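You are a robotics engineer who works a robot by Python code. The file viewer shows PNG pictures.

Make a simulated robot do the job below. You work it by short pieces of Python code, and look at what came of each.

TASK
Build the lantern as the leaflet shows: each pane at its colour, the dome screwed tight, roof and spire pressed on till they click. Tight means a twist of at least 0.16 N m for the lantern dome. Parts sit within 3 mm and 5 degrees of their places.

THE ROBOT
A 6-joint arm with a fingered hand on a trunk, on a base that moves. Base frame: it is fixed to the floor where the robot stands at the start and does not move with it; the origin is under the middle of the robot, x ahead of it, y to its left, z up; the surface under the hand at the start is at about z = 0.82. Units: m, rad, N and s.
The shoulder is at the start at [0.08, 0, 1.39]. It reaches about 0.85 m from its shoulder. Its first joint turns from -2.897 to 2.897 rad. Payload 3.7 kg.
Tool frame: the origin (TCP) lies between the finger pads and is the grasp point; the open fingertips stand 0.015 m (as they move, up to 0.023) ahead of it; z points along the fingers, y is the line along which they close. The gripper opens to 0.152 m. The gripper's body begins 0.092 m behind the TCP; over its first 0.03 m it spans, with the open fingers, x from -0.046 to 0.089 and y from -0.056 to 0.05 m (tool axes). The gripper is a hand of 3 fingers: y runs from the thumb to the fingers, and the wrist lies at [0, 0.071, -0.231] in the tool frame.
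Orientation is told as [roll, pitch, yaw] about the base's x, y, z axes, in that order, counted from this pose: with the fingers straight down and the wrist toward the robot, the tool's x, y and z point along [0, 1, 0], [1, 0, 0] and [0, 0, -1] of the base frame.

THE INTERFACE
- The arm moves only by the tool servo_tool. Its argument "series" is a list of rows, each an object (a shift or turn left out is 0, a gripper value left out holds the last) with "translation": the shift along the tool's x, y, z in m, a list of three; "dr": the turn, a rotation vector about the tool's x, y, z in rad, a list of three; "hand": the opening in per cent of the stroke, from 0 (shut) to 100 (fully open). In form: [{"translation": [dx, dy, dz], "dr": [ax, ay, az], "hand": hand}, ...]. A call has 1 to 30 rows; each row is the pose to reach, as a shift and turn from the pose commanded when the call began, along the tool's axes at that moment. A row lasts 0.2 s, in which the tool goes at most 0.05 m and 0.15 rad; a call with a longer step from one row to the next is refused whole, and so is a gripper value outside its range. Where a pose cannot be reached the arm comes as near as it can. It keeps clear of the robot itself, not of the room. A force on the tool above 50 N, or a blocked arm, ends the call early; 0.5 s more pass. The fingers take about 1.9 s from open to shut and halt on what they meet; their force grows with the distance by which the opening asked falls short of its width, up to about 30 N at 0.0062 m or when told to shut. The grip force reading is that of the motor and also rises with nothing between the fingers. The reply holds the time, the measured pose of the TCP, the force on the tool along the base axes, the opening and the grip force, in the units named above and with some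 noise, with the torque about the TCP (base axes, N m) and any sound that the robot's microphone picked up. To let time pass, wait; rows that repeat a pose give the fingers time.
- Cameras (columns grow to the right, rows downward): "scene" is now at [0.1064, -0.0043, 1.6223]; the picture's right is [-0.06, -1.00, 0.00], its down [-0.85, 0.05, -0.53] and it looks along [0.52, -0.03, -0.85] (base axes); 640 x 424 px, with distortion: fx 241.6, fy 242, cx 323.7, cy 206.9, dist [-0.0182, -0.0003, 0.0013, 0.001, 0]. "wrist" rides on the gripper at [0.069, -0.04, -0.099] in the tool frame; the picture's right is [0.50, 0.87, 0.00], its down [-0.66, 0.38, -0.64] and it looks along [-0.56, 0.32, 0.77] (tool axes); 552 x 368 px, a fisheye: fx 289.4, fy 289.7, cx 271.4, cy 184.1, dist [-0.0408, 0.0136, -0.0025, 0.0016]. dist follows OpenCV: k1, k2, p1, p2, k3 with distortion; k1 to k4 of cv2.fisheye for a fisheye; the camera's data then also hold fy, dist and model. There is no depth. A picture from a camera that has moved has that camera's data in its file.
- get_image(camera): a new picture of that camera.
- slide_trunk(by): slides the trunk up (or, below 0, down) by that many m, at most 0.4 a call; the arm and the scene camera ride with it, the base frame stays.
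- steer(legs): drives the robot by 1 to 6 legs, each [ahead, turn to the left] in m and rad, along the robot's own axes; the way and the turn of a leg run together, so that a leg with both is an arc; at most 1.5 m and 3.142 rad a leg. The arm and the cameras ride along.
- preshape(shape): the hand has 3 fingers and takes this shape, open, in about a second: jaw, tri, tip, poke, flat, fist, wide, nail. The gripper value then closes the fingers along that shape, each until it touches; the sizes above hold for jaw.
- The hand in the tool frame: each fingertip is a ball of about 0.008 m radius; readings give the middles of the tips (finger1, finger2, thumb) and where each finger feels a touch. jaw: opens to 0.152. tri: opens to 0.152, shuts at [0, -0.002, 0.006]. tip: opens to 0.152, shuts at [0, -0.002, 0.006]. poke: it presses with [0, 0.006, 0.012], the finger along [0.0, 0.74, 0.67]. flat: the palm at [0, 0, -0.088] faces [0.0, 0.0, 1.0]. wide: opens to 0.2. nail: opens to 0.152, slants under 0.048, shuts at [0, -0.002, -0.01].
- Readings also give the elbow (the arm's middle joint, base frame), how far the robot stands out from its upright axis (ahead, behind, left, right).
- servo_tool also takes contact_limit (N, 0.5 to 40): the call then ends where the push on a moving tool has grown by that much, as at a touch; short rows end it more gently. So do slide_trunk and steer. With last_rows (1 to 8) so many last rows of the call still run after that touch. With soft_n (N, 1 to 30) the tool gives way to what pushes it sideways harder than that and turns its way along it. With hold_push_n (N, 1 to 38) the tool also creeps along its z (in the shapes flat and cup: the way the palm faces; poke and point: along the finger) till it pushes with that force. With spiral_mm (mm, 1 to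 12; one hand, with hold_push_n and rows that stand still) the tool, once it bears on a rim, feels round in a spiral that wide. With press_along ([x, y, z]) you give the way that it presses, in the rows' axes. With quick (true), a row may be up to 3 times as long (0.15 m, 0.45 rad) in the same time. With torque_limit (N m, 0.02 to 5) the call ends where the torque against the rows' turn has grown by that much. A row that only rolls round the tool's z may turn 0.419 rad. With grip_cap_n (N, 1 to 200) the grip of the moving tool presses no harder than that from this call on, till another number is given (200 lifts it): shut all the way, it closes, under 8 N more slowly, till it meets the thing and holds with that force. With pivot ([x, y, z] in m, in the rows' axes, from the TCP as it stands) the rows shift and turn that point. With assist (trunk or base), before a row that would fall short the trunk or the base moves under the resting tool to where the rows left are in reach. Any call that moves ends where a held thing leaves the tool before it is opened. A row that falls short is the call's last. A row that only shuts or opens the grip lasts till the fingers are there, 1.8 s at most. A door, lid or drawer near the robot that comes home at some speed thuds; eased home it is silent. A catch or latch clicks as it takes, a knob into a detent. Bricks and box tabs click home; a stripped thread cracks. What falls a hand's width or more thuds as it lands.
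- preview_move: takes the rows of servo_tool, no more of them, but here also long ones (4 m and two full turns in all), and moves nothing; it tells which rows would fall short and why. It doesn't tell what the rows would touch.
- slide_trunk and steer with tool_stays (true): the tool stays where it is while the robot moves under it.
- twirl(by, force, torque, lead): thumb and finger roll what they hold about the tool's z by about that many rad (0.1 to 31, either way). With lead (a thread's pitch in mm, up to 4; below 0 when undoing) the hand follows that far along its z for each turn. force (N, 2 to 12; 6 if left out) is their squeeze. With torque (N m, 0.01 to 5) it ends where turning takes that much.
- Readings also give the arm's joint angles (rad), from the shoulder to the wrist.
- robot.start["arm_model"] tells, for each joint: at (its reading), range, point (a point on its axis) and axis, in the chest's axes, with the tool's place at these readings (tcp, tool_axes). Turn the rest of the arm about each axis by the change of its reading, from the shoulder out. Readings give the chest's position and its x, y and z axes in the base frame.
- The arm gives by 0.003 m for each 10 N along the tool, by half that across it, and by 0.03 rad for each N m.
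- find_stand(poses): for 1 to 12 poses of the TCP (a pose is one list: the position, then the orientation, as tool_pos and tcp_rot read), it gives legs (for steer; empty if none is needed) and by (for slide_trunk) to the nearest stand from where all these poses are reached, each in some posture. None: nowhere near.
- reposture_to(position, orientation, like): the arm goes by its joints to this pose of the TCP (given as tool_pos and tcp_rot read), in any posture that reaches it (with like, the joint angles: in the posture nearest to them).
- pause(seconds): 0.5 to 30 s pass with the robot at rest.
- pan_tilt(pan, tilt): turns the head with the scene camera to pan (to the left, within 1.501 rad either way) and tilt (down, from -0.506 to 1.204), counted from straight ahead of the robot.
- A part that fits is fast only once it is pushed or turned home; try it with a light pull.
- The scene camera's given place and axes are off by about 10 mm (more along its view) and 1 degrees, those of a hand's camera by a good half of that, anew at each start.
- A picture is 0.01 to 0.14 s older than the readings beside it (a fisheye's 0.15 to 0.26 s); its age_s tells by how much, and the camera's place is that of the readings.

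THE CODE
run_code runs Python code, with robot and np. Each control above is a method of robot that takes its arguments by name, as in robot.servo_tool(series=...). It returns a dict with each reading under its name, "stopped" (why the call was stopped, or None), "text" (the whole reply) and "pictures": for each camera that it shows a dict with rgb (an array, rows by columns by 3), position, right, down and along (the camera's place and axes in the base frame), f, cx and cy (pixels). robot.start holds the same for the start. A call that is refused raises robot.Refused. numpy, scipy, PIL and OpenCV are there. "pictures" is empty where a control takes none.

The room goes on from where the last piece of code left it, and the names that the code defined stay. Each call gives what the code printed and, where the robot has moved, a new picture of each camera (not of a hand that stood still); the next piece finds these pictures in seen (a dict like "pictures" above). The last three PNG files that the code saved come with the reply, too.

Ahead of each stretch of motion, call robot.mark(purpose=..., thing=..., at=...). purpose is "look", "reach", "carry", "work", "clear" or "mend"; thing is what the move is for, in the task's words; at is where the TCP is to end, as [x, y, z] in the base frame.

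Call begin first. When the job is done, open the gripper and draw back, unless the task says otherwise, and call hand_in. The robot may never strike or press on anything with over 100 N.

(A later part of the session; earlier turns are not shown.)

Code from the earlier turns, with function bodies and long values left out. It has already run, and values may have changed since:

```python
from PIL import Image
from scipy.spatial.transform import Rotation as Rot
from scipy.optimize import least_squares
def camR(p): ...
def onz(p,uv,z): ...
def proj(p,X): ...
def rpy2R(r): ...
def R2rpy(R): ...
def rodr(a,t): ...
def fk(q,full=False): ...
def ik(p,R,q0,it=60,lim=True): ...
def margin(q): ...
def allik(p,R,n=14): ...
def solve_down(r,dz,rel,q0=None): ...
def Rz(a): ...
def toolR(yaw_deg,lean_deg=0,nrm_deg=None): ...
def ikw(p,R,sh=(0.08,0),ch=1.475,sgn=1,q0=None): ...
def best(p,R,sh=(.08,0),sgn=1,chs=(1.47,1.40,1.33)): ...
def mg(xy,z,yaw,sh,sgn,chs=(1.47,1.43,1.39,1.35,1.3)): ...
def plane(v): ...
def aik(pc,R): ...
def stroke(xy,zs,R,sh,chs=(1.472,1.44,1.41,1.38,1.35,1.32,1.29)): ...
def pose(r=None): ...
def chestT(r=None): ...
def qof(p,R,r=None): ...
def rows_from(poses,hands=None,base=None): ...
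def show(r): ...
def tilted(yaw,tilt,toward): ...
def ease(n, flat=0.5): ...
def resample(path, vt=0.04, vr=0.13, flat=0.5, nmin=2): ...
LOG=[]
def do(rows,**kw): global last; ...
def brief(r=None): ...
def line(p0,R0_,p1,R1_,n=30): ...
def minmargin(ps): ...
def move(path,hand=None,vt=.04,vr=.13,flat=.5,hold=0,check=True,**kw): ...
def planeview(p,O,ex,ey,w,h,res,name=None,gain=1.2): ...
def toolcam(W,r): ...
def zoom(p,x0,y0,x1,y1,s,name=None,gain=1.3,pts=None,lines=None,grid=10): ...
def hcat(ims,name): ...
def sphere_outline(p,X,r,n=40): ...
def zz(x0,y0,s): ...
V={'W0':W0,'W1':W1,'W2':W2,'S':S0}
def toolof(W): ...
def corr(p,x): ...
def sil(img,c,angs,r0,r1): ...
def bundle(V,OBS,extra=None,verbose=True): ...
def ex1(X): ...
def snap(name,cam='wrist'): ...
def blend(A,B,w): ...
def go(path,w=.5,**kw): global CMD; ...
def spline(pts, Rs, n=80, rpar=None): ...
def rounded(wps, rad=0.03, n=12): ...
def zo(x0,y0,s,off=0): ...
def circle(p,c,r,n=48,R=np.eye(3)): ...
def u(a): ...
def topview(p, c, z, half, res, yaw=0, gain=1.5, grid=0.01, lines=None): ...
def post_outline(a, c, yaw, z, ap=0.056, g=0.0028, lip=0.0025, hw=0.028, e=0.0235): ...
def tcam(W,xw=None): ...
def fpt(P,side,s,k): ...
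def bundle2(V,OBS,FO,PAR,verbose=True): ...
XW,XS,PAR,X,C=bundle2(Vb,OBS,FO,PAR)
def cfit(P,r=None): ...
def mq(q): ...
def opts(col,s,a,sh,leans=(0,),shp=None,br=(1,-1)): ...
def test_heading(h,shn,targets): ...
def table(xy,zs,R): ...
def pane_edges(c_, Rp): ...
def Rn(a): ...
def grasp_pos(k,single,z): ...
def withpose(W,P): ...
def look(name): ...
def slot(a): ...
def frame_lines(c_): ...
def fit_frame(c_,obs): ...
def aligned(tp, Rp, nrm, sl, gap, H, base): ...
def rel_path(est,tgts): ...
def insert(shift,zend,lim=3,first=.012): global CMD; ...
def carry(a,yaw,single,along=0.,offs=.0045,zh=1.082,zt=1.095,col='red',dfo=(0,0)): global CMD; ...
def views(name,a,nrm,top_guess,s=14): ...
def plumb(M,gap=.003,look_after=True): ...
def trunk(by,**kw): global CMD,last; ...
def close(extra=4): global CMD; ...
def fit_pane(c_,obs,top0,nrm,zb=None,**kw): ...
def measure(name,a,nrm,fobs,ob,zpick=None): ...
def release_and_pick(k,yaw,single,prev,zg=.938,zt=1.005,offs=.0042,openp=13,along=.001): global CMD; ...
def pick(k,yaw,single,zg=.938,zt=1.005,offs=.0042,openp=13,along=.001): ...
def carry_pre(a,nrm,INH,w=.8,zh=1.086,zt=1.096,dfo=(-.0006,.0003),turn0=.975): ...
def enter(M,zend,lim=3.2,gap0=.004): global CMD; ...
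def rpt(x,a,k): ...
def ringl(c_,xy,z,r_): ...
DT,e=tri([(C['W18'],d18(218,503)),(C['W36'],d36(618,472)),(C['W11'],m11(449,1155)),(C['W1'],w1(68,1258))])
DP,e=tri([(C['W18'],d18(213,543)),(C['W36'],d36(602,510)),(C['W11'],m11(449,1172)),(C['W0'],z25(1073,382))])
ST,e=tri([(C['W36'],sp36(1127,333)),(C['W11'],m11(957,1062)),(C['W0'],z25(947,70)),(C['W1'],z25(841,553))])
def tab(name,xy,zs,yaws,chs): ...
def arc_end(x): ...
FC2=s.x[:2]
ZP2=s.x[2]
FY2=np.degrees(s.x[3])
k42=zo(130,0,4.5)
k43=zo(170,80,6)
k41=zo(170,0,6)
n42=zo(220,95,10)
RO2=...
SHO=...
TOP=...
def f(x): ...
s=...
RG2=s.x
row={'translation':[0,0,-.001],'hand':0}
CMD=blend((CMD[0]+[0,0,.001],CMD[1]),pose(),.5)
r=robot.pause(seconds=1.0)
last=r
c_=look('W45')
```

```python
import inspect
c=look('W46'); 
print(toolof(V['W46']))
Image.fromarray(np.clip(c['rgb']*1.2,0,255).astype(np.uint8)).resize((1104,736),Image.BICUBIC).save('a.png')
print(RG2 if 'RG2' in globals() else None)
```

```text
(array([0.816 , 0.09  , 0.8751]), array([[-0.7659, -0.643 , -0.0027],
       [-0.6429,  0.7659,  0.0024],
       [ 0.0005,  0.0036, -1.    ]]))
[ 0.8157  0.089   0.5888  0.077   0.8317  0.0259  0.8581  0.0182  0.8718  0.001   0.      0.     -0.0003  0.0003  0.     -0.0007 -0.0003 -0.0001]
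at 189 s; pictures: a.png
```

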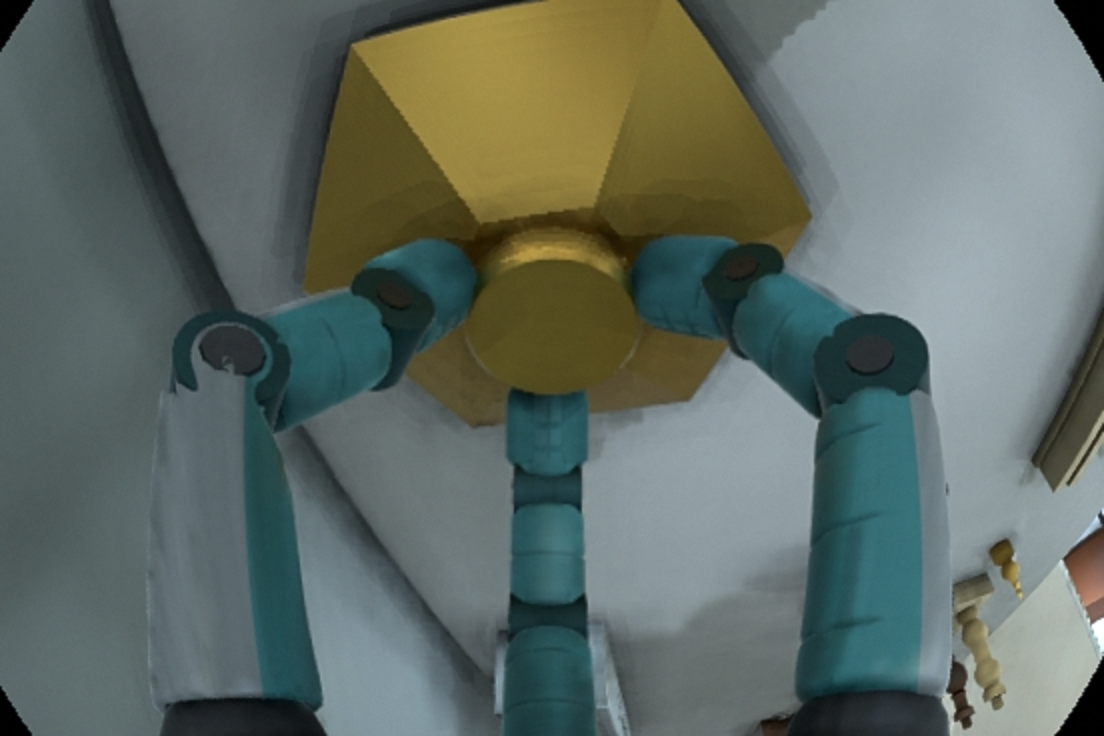

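```python
c=C['W46']; tp,tR=toolof(V['W46'])
ft=np.array(last['fingertips']); 
A=2*(ft[1:,:2]-ft[0,:2]); b=(ft[1:,:2]**2).sum(1)-(ft[0,:2]**2).sum(); cc=np.linalg.solve(A,b); print('circle',cc,np.linalg.norm(ft[0,:2]-cc))
nc=tp+tR@np.r_[cc,0]; print('centre base',nc)
L=[circle(c,tp+tR@f,0.008,R=camR(c)) for f in ft]
zoom(c,200,80,360,220,7,'a.png',gain=1.6,lines=L)
zoom(c,140,0,420,230,4,'b.png',gain=1.5,grid=20)
```

```text
circle [ 0.0052 -0.0024] 0.026747823479300836
centre base [0.8135 0.0848 0.8751]
at 189 s; pictures: a.png, b.png
```

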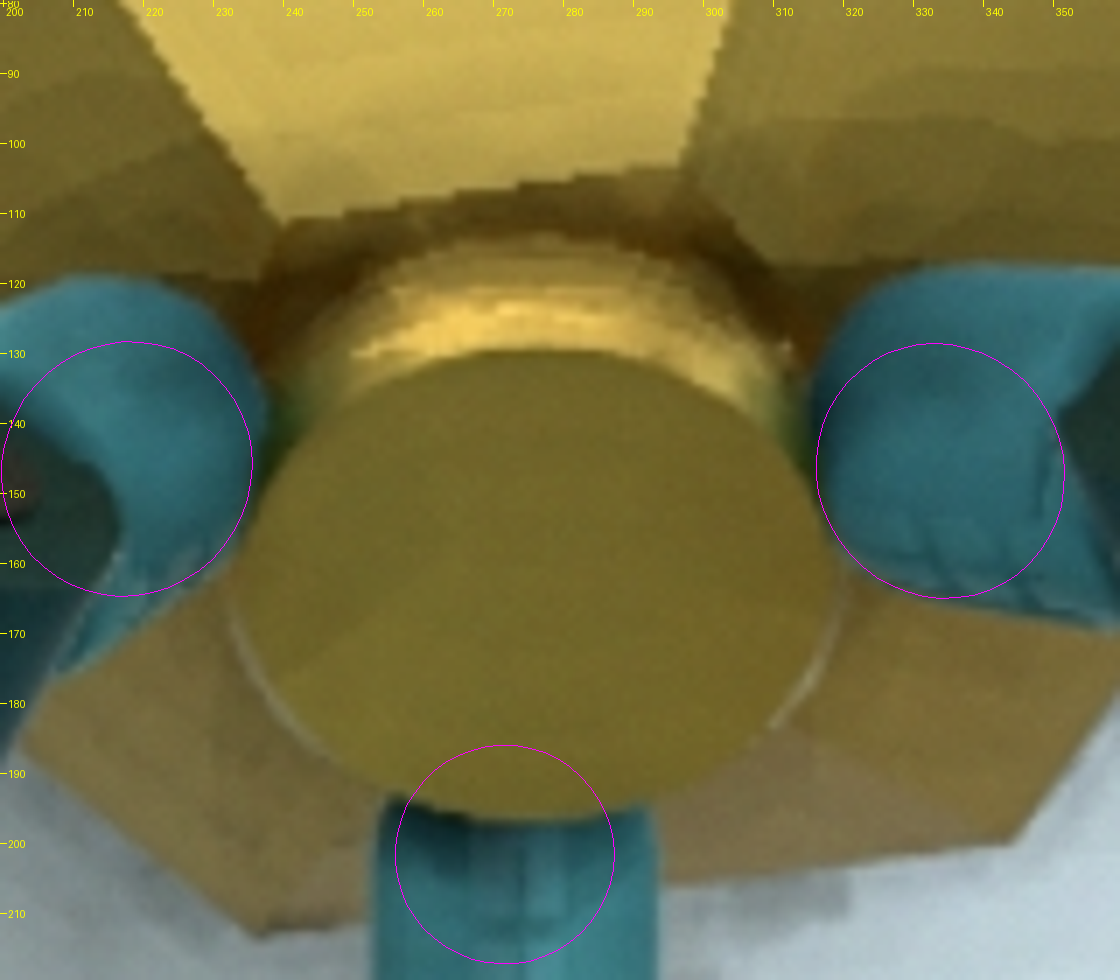

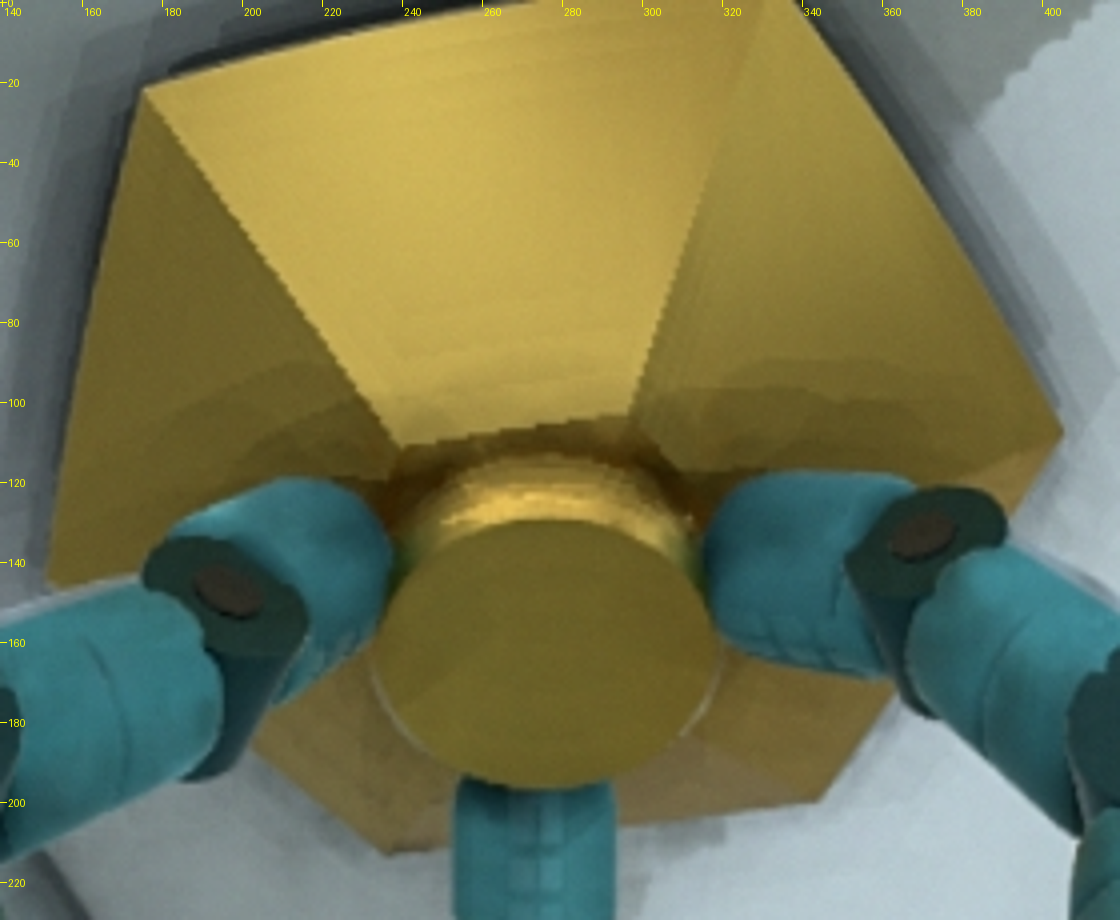

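```python
from scipy.optimize import least_squares
c=C['W46']
sk=np.array([[175.5,22],[404.5,107],[151,145],[344,200]])
for z in (0.832,):
    P=onz(c,sk,z);print(P, np.linalg.norm(P[:,:2]-nc[:2],axis=1), np.degrees(np.arctan2(*(P[:,:2]-nc[:2]).T[::-1]))%360)
sh=np.array([[238.5,111.3],[297.5,102.8]])
P=onz(c,sh,0.858);print(P, np.linalg.norm(P[:,:2]-nc[:2],axis=1), np.degrees(np.arctan2(*(P[:,:2]-nc[:2]).T[::-1]))%360)
nk=np.array([[275,129.3],[260,131.5],[250,136],[240,146.5],[233,160],[234,172],[240,182.5],[250,191],[275,197],[290,194.5],[300,190],[310,181.5],[317,168],[316,156],[310,145],[300,136],[290,131]])
for z in (0.870,0.872,0.874,0.876):
    P=onz(c,nk,z)[:,:2];s=least_squares(lambda x:np.linalg.norm(P-x[:2],axis=1)-x[2],np.r_[nc[:2],.02]);print(z,s.x,np.abs(s.fun).max())
```

```text
[[0.8393 0.0127 0.832 ]
 [0.7383 0.0976 0.832 ]
 [0.8889 0.0715 0.832 ]
 [0.7874 0.1571 0.832 ]] [0.0766 0.0763 0.0766 0.0769] [289.6524 170.369  349.9806 109.8356]
[[0.8224 0.0608 0.858 ]
 [0.7966 0.0656 0.858 ]] [0.0256 0.0256] [290.1442 228.5673]
0.87 [0.8144 0.0865 0.0189] 0.00046608642725778915
0.872 [0.814  0.085  0.0185] 0.0004570999560260594
0.874 [0.8135 0.0836 0.0181] 0.00044811348666436157
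0.876 [0.8131 0.0822 0.0178] 0.0004391270225085203
at 189 s; pictures: none, as the robot has not moved
```

```python
R=CMD[1]; p0=np.array([0.816,0.0896,0.874]); p1=np.array([0.8138,0.0849,0.8758])
robot.mark(purpose='mend',thing='roof',at=p1.tolist())
rows=rows_from([(p0+[0,0,.0008],R),(p0+[0,0,.0018],R),(p1,R),(p1,R),(p1,R)],[30]*5,base=(p0,R))
r=do(rows);brief(r);print(r['fingertips'],r.get('touch'));CMD=(p1,R)
c=look('W47')
nkL=[ringl(c,[0.8138,0.0849],0.872,0.0185)]
zoom(c,140,0,420,230,4,'b.png',gain=1.5,grid=20,lines=nkL)
```

```text
t 191.1 stop None pos [0.8142 0.0843 0.8736] rpy [  0.17   0.11 130.06] F [-0.3, 0.3, 0.3] T [0.0, -0.01, 0.04] w 0.046 g 0.1 
  q [0.815, 0.977, 0.0, 0.586, -0.414, -0.983, -2.473] chest [0.1645, 0.2844, 1.3051] {'mean force': [-0.21, -0.02, -0.3], "joints allow a turn about the tool's z of": [0.175, -0.349]}
[[0.0271, 0.0164, 0.0066], [-0.0269, 0.0155, 0.0058], [-0.0003, -0.0311, 0.006]] None
at 191 s; pictures: scene, wrist, b.png
```

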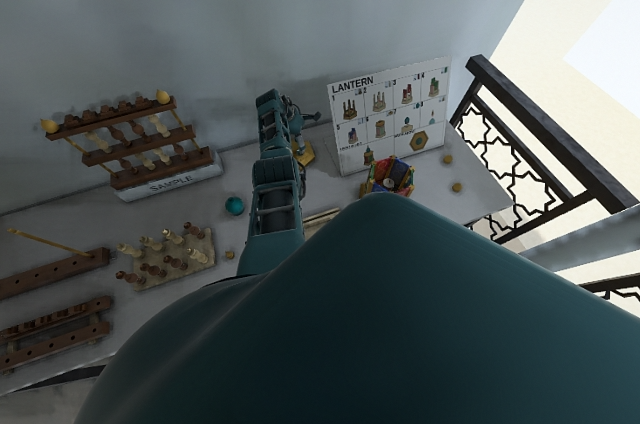

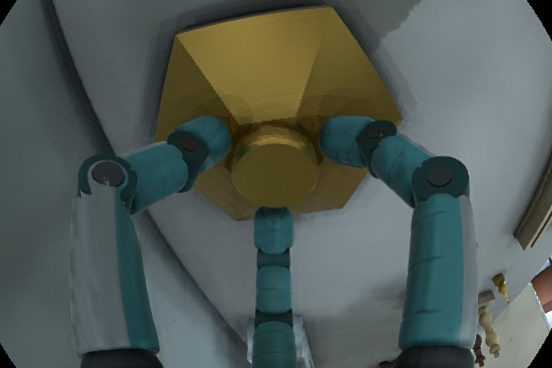

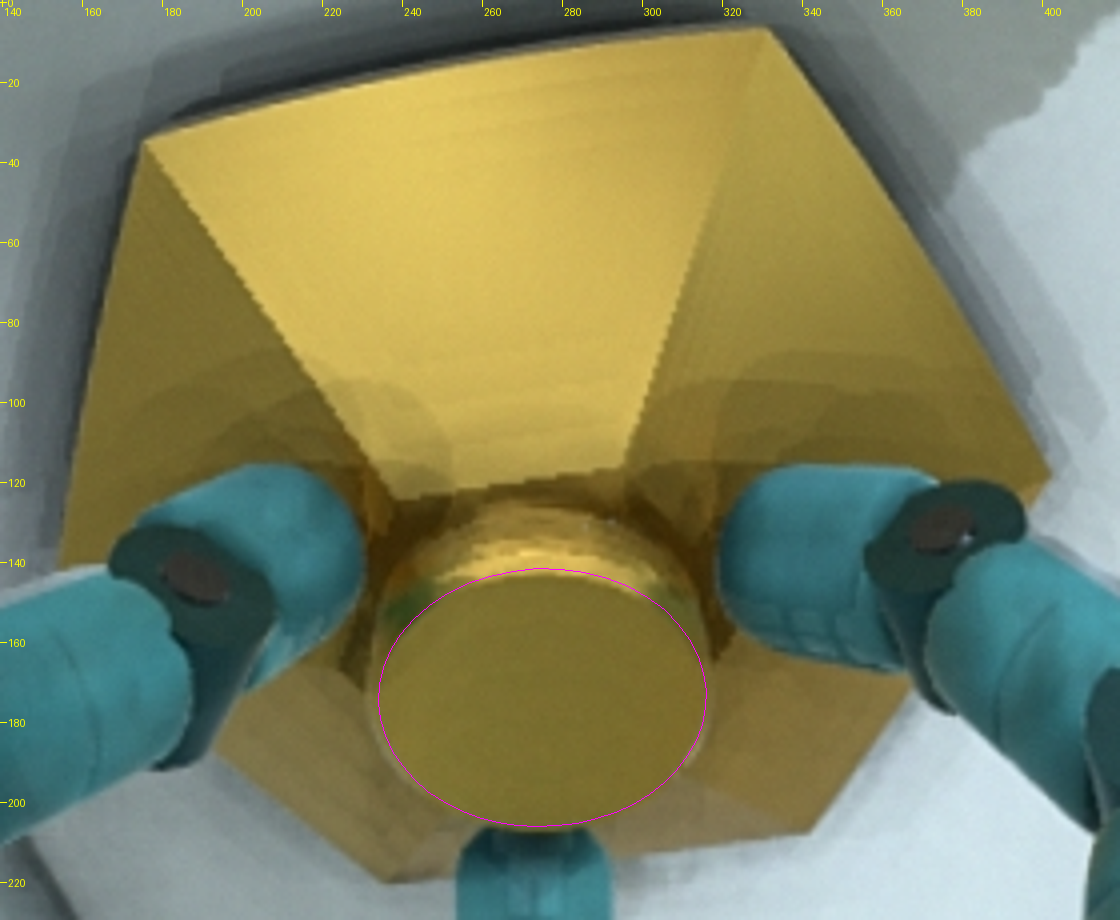

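```python
def avgpose(n=8):
    ps=[];Rs=[]
    for i in range(n):
        g=robot.get_image(camera='wrist');W=g['pictures']['wrist'];p,R=toolof(W);ps.append(p);Rs.append(R)
    ps=np.array(ps);return ps.mean(0),Rot.from_matrix(Rs).mean().as_matrix(),ps.std(0),g
p,R,s,g=avgpose();print(p,s,np.degrees(R2rpy(R)));print(g['text'][:600])
```

```text
[0.8144 0.0838 0.8752] [0. 0. 0.] [  0.2746   0.0204 129.9883]
taken
at 191 s; pictures: none, as the robot has not moved
```

```python
p0=np.array([0.8141,0.0844,0.8749]);R=CMD[1];p1=p0+[-.0002,.0003,.0006]
robot.mark(purpose='reach',thing='roof',at=p1.tolist())
r=do(rows_from([(p1,R)]*8,[0]*8,base=(p0,R)),grip_cap_n=14);brief(r);print(r['fingertips'],r.get('touch'));CMD=(p1,R)
c=look('W48')
zoom(c,140,0,420,230,4,'b.png',gain=1.5,grid=20,lines=[ringl(c,[0.8138,0.0849],0.872,0.0185)])
```

```text
t 193.5 stop None pos [0.8142 0.0843 0.8736] rpy [  0.06   0.   130.18] F [-1.8, -0.7, -0.1] T [0.03, -0.03, 0.01] w 0.0341 g 14.5 
  q [0.817, 0.976, 0.0, 0.59, -0.408, -0.984, -2.475] chest [0.1646, 0.2844, 1.3051] {'mean force': [-0.3, -0.23, 0.19], 'touch': [[0.0171, 0.0109, 0.0061], [-0.019, 0.0089, 0.0099], [-0.0006, -0.0185, 0.0058]], "joints allow a turn about the tool's z of": [0.175, -0.349]}
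[[0.0221, 0.0128, 0.0069], [-0.0221, 0.0135, 0.0064], [0.0007, -0.0249, 0.0064]] [[0.0171, 0.0109, 0.0061], [-0.019, 0.0089, 0.0099], [-0.0006, -0.0185, 0.0058]]
at 194 s; pictures: scene, wrist, b.png
```

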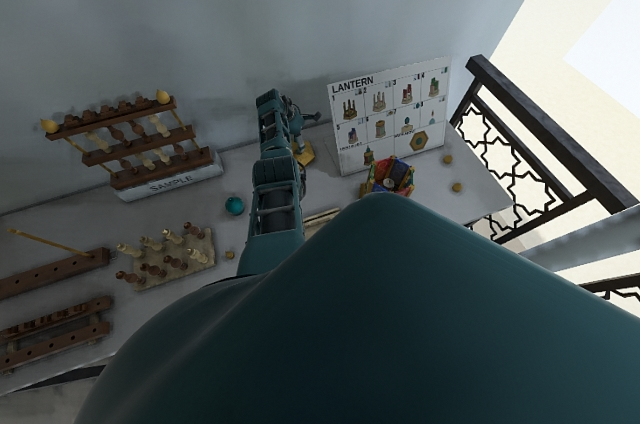

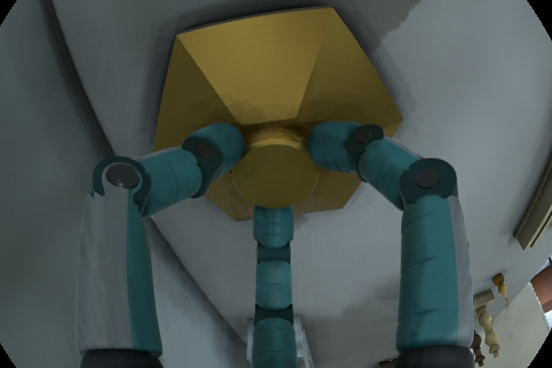

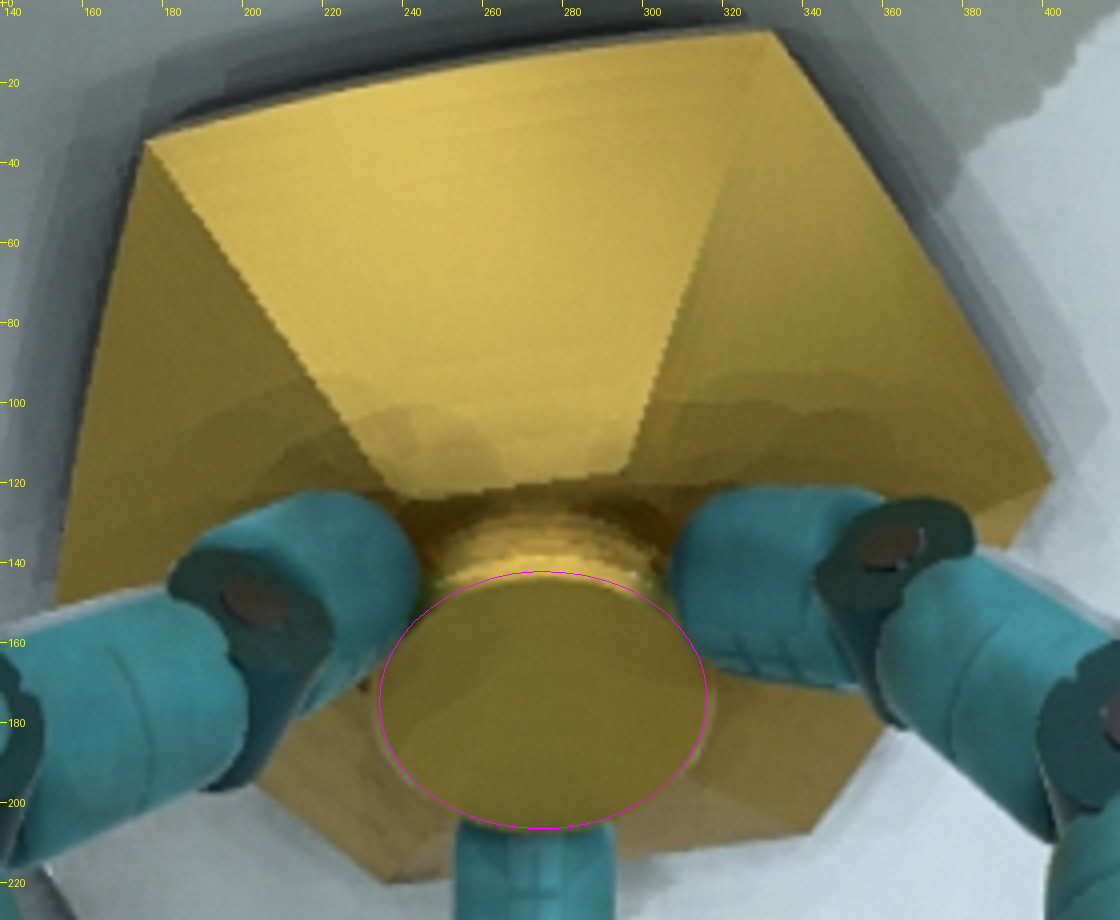

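```python
CMD=(np.array([0.8141,0.0845,0.8748]),CMD[1])
robot.mark(purpose='carry',thing='roof',at=[0.4998,-0.0896,1.015])
r=trunk(0.167);print(r['fingertips'],r.get('touch'))
c=look('W49')
zoom(c,140,0,420,230,4,'b.png',gain=1.5,grid=20)
```

```text
t 196.1 stop None pos [0.8148 0.0854 1.0418] rpy [  0.29   0.   130.06] F [-0.2, 0.2, -2.9] T [0.02, 0.0, 0.01] w 0.0341 g 14.2 
  q [0.815, 0.976, 0.0, 0.585, -0.414, -0.981, -2.471] chest [0.1646, 0.2826, 1.4725] {'touch': [[0.0169, 0.0117, 0.0063], [-0.0175, 0.0103, 0.006], [-0.0015, -0.019, 0.0063]]}
[[0.0221, 0.0128, 0.0069], [-0.0221, 0.0135, 0.0064], [-0.0004, -0.0242, 0.0061]] [[0.0169, 0.0117, 0.0063], [-0.0175, 0.0103, 0.006], [-0.0015, -0.019, 0.0063]]
at 196 s; pictures: scene, wrist, b.png
```

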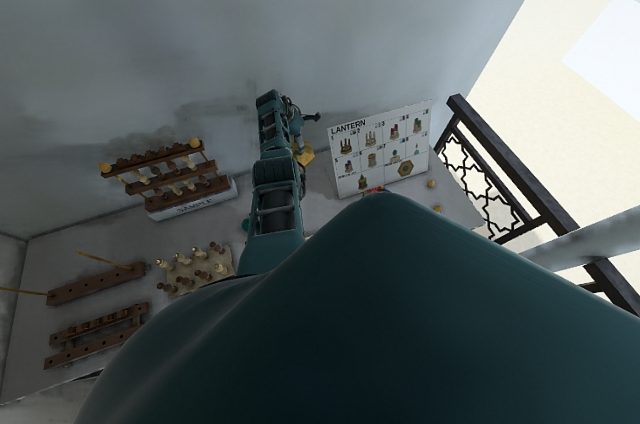

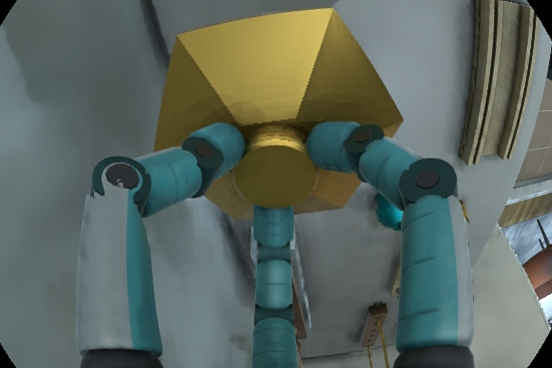

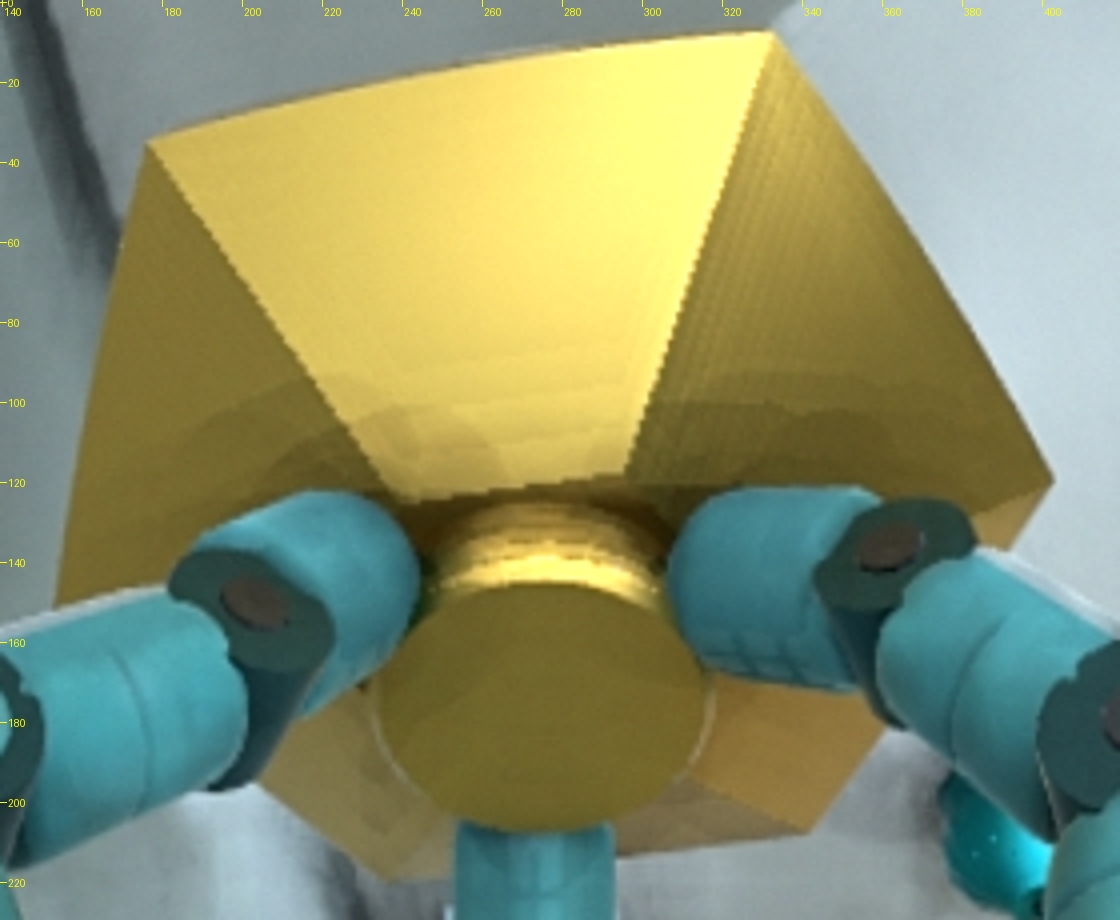

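```python
c=C['W49'];tp,tR=toolof(V['W49']);print(tp,np.degrees(R2rpy(tR)))
sk=np.array([[175.8,35],[332.5,6.7],[402.8,119.5],[341.7,207.5],[236,219]]);ska=[290,230,170,110,50]
sh=np.array([[239,124.8],[296,117.5]]);sha=[290,230]
def mod(x):
    Rr=Rot.from_rotvec([x[4],x[5],0]).as_matrix();o=np.array(x[:3])
    P=[o+Rr@np.r_[.0766*u(a+x[3]),0.832-.872] for a in ska]+[o+Rr@np.r_[.0256*u(a+x[3]),0.858-.872] for a in sha]
    return np.array(P),o,Rr
nk=np.array([[275,144.8],[275,207.5]])
def res(x,w):
    P,o,Rr=mod(x);e=(proj(c,P)-np.r_[sk,sh]).ravel()
    n=proj(c,[o+Rr@np.r_[.0183*u(250),0],o+Rr@np.r_[.0183*u(70),0]])[:,1]-nk[:,1]
    return np.r_[e,n,x[4]*w,x[5]*w]
for w in (0,1000):
    s=least_squares(res,[tp[0],tp[1],tp[2]-.003,0,0,0],args=(w,));print(w,(s.x[:3]-tp)*1e3,s.x[3],np.degrees(s.x[4:]),s.fun.round(1))
RH=s.x.copy();offT=tR.T@(s.x[:3]-tp);print('tool off',offT*1e3)
print(FC2,FY2,ZP2)
```

```text
[0.8144 0.085  1.042 ] [  0.222   -0.1281 130.017 ]
0 [ 0.1364  1.2259 -2.337 ] -0.35994036693164505 [-0.6569  0.5786] [ 0.  -0.4  0.2  0.6  0.3 -0.3  0.2 -0.4 -0.1  0.4  0.   0.5 -0.5 -0.3 -0.  -0.1 -0.   0. ]
1000 [-0.1645  0.9853 -2.2203] -0.37557063020258175 [-0.0172  0.009 ] [ 0.3 -0.2 -0.3  0.9 -0.1 -0.3  0.2  0.5 -0.3  1.9  0.3  0.2 -0.3 -0.9 -0.9 -0.1 -0.3  0.2]
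tool off [-0.5162  0.8554  2.2202]
[ 0.4998 -0.0896] -9.076980084375611 0.9696990585372427
at 196 s; pictures: none, as the robot has not moved
```

```python
print(np.degrees(R2rpy(CMD[1])),CMD[0])
CMD=(np.array([0.8145,0.0851,1.0418]),rpy2R(np.radians([0.2,-0.05,130.03])))
Rp=rpy2R(np.radians([0.0,0.0,101.3]))
pP=np.r_[FC2-(Rp@np.array([-.0005,.0009,0]))[:2],1.032]
pm=np.array([0.64,0.07,1.047]);Rm=blend((pm,CMD[1]),(pm,Rp),.48)[1]
path=rounded([CMD,(pm,Rm),(pP+[0,0,.014],Rp),(pP,Rp)],rad=[.08,.02])
print(pP,minmargin(path))
robot.mark(purpose='carry',thing='roof',at=[pP[0],pP[1],1.015])
r=go(path,vt=.03,hold=3);print(r['fingertips'],r.get('touch'))
c=look('W50');s=snap('S50','scene')
zoom(c,100,0,460,240,3,'b.png',gain=1.5,grid=20,lines=frame_lines(c))
```

```text
[  0.1432  -0.258  129.9756] [0.8141 0.0845 1.0422]
[ 0.4994 -0.0906  1.032 ] {'q4': (np.float64(0.57), np.float64(1.71)), 'q6': np.float64(-1.51), 'q7': (np.float64(-2.76), np.float64(-2.46))}
t 200.5 stop None pos [ 0.4988 -0.0896  1.0325] rpy [  0.17  -0.17 101.24] F [-0.1, 0.0, -2.4] T [-0.04, 0.0, -0.01] w 0.034 g 13.6 
  q [1.428, 0.429, 0.0, 1.609, -0.278, -1.398, -2.752] chest [0.1642, 0.2826, 1.4725] {'mean force': [-0.17, -0.1, -2.49], 'touch': [[0.0175, 0.0114, 0.0063], [-0.0178, 0.0109, 0.0055], [-0.0001, -0.019, 0.006]], "joints allow a turn about the tool's z of": [1.396, -0.175]}
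   err mm [-0.6  1.   0.5] deg [ 0.13  0.2  -0.06]
[[0.0221, 0.0128, 0.0069], [-0.0221, 0.0135, 0.0064], [-0.0006, -0.0253, 0.0066]] [[0.0175, 0.0114, 0.0063], [-0.0178, 0.0109, 0.0055], [-0.0001, -0.019, 0.006]]
at 200 s; pictures: scene, wrist, b.png
```

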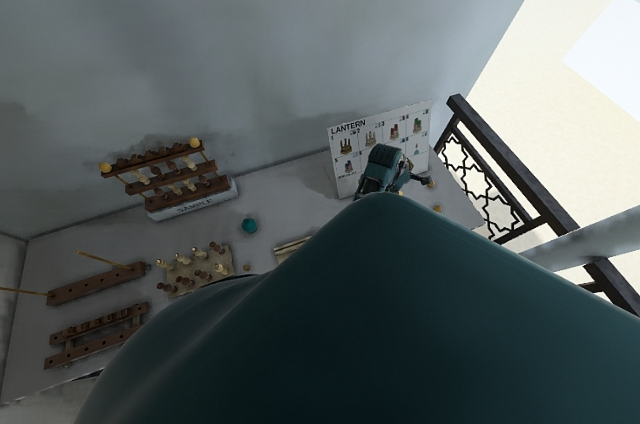

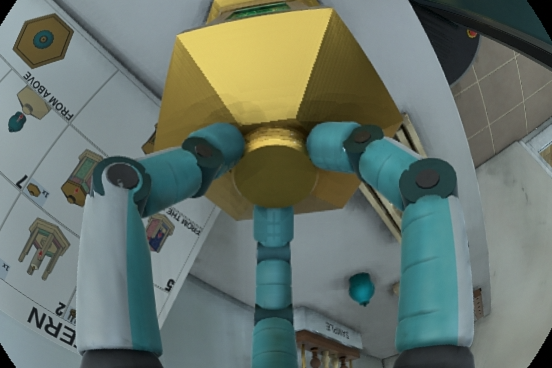

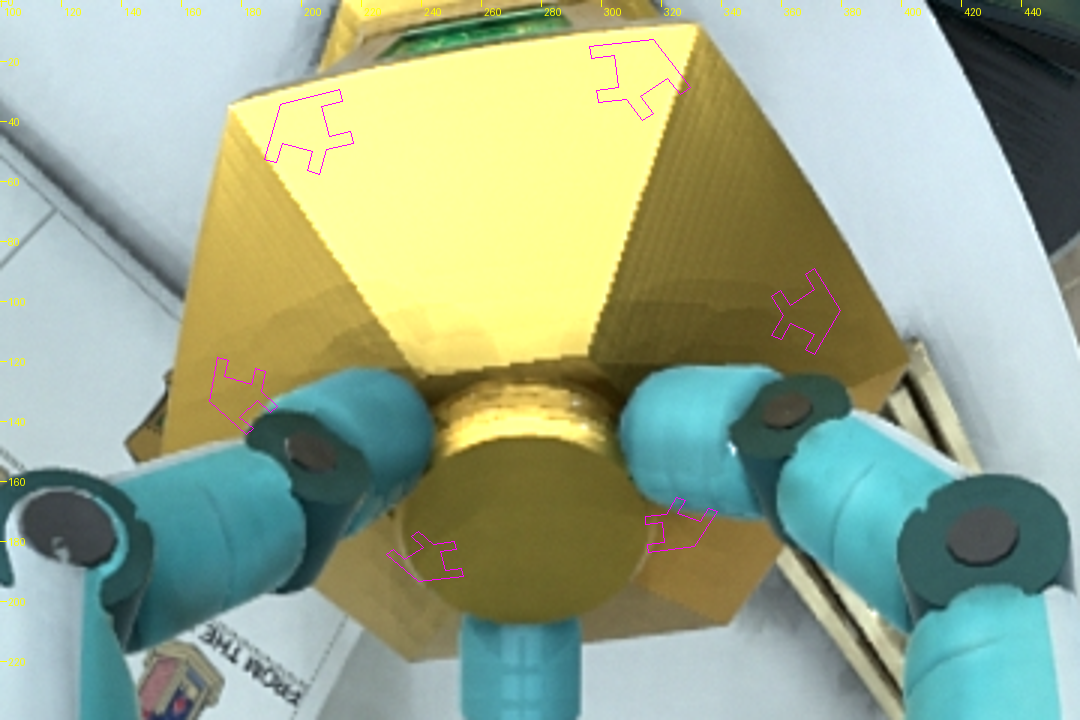

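```python
c=C['W50']
def hexl(c_,R_,z,yaw=None,cen=None):
    cen=FC2 if cen is None else cen; yaw=FY2 if yaw is None else yaw
    P=[np.r_[cen+R_*u(yaw+30+60*k),z] for k in range(7)]
    return proj(c_,np.vstack([np.linspace(P[k],P[k+1],12) for k in range(6)]))
def vl(c_,R_,z0,z1): return [proj(c_,np.linspace(np.r_[FC2+R_*u(FY2+30+60*k),z0],np.r_[FC2+R_*u(FY2+30+60*k),z1],10)) for k in (3,4)]
Ro=0.0613/np.cos(np.pi/6)
ims=[]
for n in ('W50','W40'):
    c_=C[n];print(n,toolof(V[n])[0],np.degrees(R2rpy(toolof(V[n])[1])))
    ims.append(zoom(c_,170,0,350,45,6,gain=1.5,lines=[hexl(c_,Ro,.845)]+vl(c_,Ro,.845,ZP2)))
    ims.append(zoom(c_,170,0,350,45,6,gain=1.5))
im=Image.new('RGB',(1080,270*4));[im.paste(x,(0,270*i)) for i,x in enumerate(ims)];im.save('a.png')
```

```text
W50 [ 0.499  -0.0897  1.0324] [  0.1197  -0.1452 101.2564]
W40 [ 0.4985 -0.0905  1.0295] [  0.1507   0.079  100.3284]
at 200 s; pictures: a.png
```

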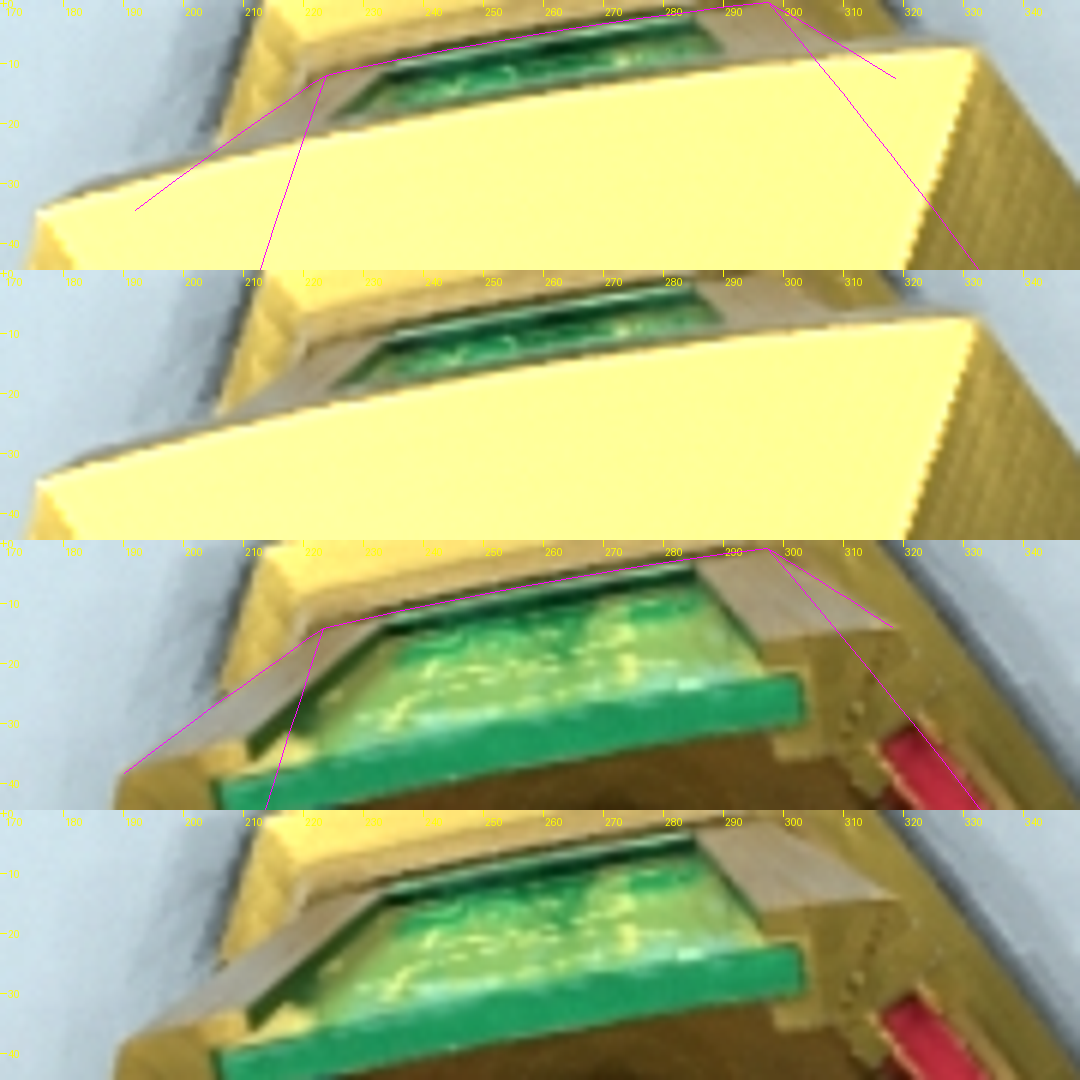

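```python
print(CMD[0])
r=insert(np.array([0.0002,-0.0007,0]),1.004,lim=4,first=.03);print(r['text'][-400:])
c=look('W51')
zoom(c,100,0,460,240,3,'b.png',gain=1.1,grid=20)
```

```text
[ 0.4991 -0.0901  1.0322]
t 202.7 stop stopped in row 9: the force on the tool changed by as much as was asked; the commanded pose now lies on the row's line, as far along as the tool got pos [ 0.4989 -0.0908  1.0149] rpy [  0.11  -0.17 101.36] F [0.6, 1.1, -2.3] T [-0.02, -0.04, -0.03] w 0.0341 g 14.3 
  q [1.429, 0.417, 0.0, 1.559, -0.278, -1.337, -2.737] chest [0.1641, 0.2849, 1.4718] {'touch': [[0.0168, 0.0105, 0.0067], [-0.0188, 0.0107, 0.0069], [-0.0003, -0.0189, 0.0062]], "joints allow a turn about the tool's z of": [1.571, -0.175], 'heard': 'snap', 'stopped in row 9': "the force on the tool changed by as much as was asked; the commanded pose now lies on the row's line, as far along as the tool got"}
[[0.0221, 0.0128, 0.0069], [-0.0221, 0.0135, 0.0064], [-0.0001, -0.0247, 0.0061]]
 y, heading: [0.1685, 0.2909, 0.493]
stands out: [0.268, 0.268, 0.304, 0.556]
chest position: [0.1641, 0.2849, 1.4718]
chest axes: [[0.8844, 0.4668, -0.0004], [-0.4668, 0.8844, -0.0001], [0.0003, 0.0003, 1.0]]
head pan, tilt: [-0.998, 1.1]
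heard: snap
stopped in row 9: the force on the tool changed by as much as was asked; the commanded pose now lies on the row's line, as far along as the tool got
at 203 s; pictures: scene, wrist, b.png
```

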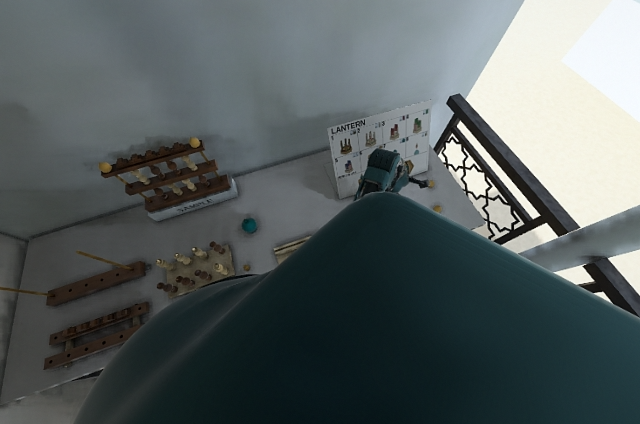

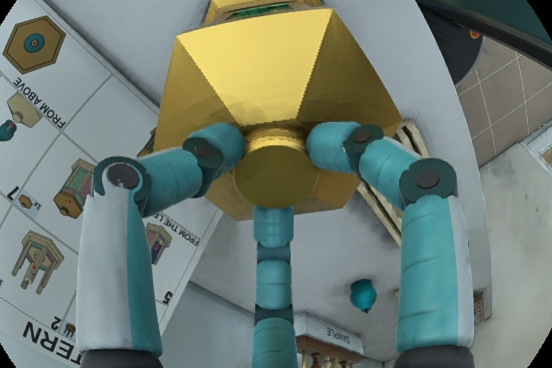

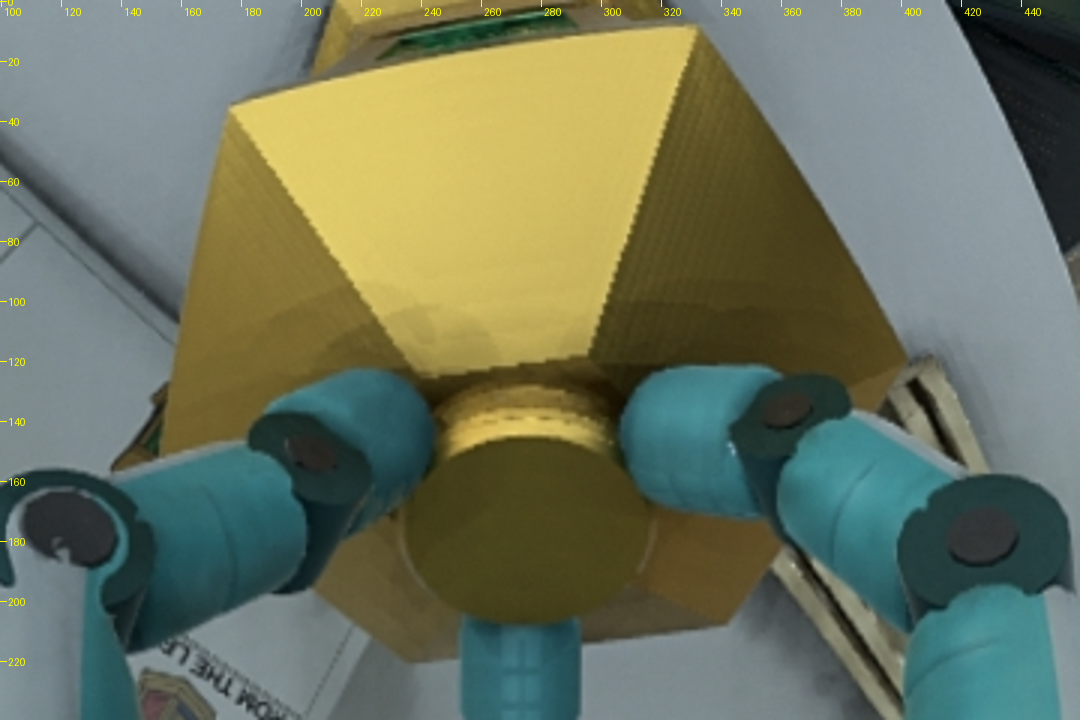

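```python
p0,R=CMD
robot.mark(purpose='work',thing='roof',at=(p0-[0,0,.003]).tolist())
ps=[(p0-[0,0,d],R) for d in (.001,.002,.003,.004,.004,.004,.004)]
r=do(rows_from(ps,base=CMD),contact_limit=14);brief(r);print(r['fingertips'])
CMD=(np.r_[p0[:2],pose(r)[0][2]],R) if r['stopped'] else ps[-1]
c=look('W52')
zoom(c,100,0,460,240,3,'b.png',gain=1.1,grid=20)
```

```text
t 204.6 stop None pos [ 0.4989 -0.0909  1.0147] rpy [ -0.23  -0.17 101.3 ] F [0.5, 3.8, 4.0] T [0.08, -0.08, 0.05] w 0.0341 g 14.5 
  q [1.429, 0.419, 0.0, 1.553, -0.276, -1.332, -2.735] chest [0.1637, 0.2849, 1.4724] {'mean force': [0.62, 3.67, 5.65], 'touch': [[0.0168, 0.0112, 0.0075], [-0.0194, 0.0097, 0.0094], [-0.0009, -0.0187, 0.0059]], "joints allow a turn about the tool's z of": [1.571, -0.175]}
[[0.0221, 0.0128, 0.0069], [-0.0221, 0.0135, 0.0064], [-0.0001, -0.0247, 0.0061]]
at 205 s; pictures: scene, wrist, b.png
```

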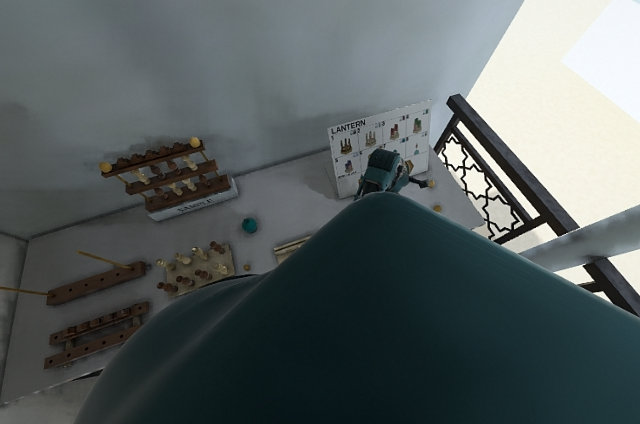

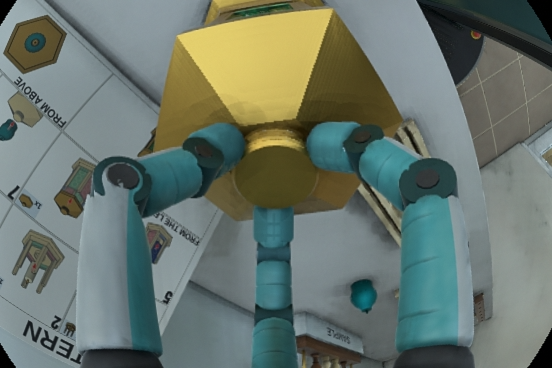

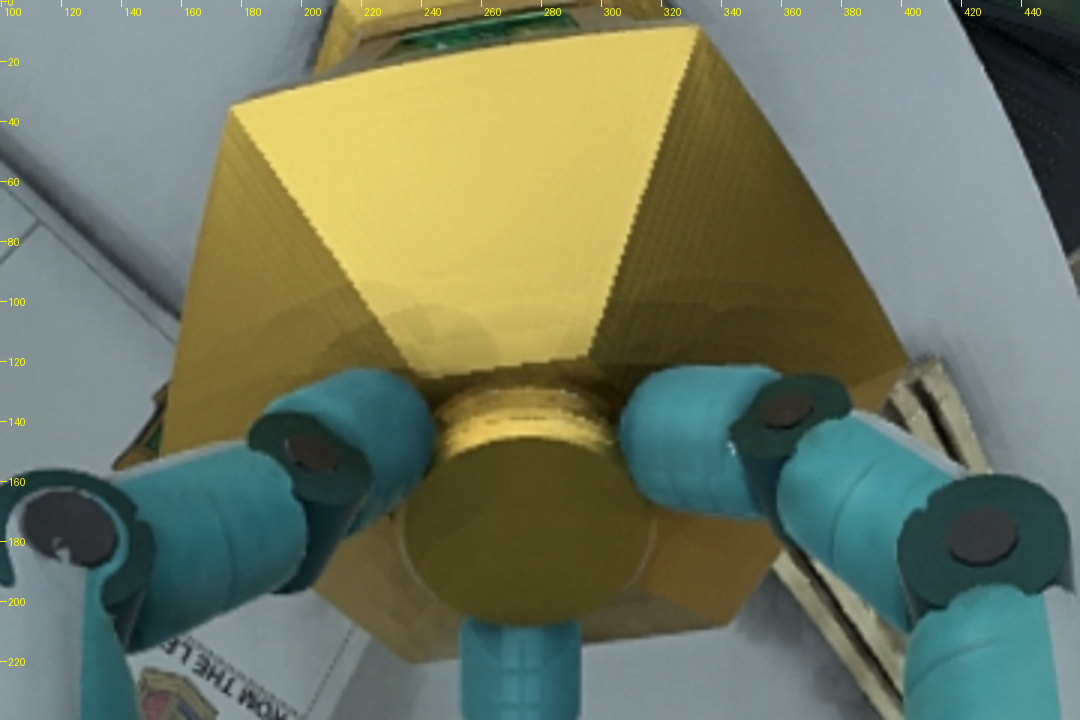

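```python
print(DT,DP,ST)
print(robot.start['arm_model'])
T=np.array([r_['wrist_torque'] for r_ in LOG[-40:]]);print(T[:,2])
c=C['W52'];zoom(c,330,255,400,325,10,'a.png',gain=1.6)
```

```text
[0.7077 0.3526 0.8803] [0.7069 0.3531 0.8871] [0.5638 0.4244 0.867 ]
{'at': [-0.59603, 1.36328, 0.0, 0.03997, 0.40422, -1.98165, 0.64804], 'range': [[-2.86234, 2.86234], [-1.15192, 2.16421], [0.0, 0.0], [0.03491, 2.56563], [-2.86234, 2.86234], [-2.00713, 0.95993], [-3.00197, 3.00197]], 'point': [[0.0799, -0.0002, 0.0983], [0.0799, -0.0002, 0.0001], [0.1629, 0.0561, -0.021], [0.3623, 0.1914, -0.0359], [0.4258, 0.2345, -0.0844], [0.571, 0.333, -0.1141], [0.5259, 0.3329, -0.1676]], 'axis': [[0.0, 0.0001, -1.0], [0.5614, -0.8276, -0.0001], [0.0, 0.0, 0.0], [0.5614, -0.8276, -0.0001], [0.816, 0.5535, -0.1666], [0.4619, -0.7976, -0.3879], [-0.6446, -0.0014, -0.7645]], 'slides': [False, False, False, False, False, False, False], 'tcp': [0.4998, 0.3326, -0.3445], 'tool_axes': [[-0.0005, 1.0, -0.0014], [1.0, 0.0005, -0.0024], [-0.0024, -0.0014, -1.0]]}
[-0.06  0.01 -0.01 -0.06  0.03 -0.03 -0.01  0.   -0.01  0.01 -0.03  0.01 -0.02  0.    0.01 -0.02  0.    0.   -0.01  0.   -0.03  0.02  0.01  0.01 -0.02 -0.02
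  0.02 -0.04 -0.01  0.    0.01  0.    0.01 -0.03  0.05  0.04  0.01 -0.01 -0.03  0.05]
at 205 s; pictures: a.png
```

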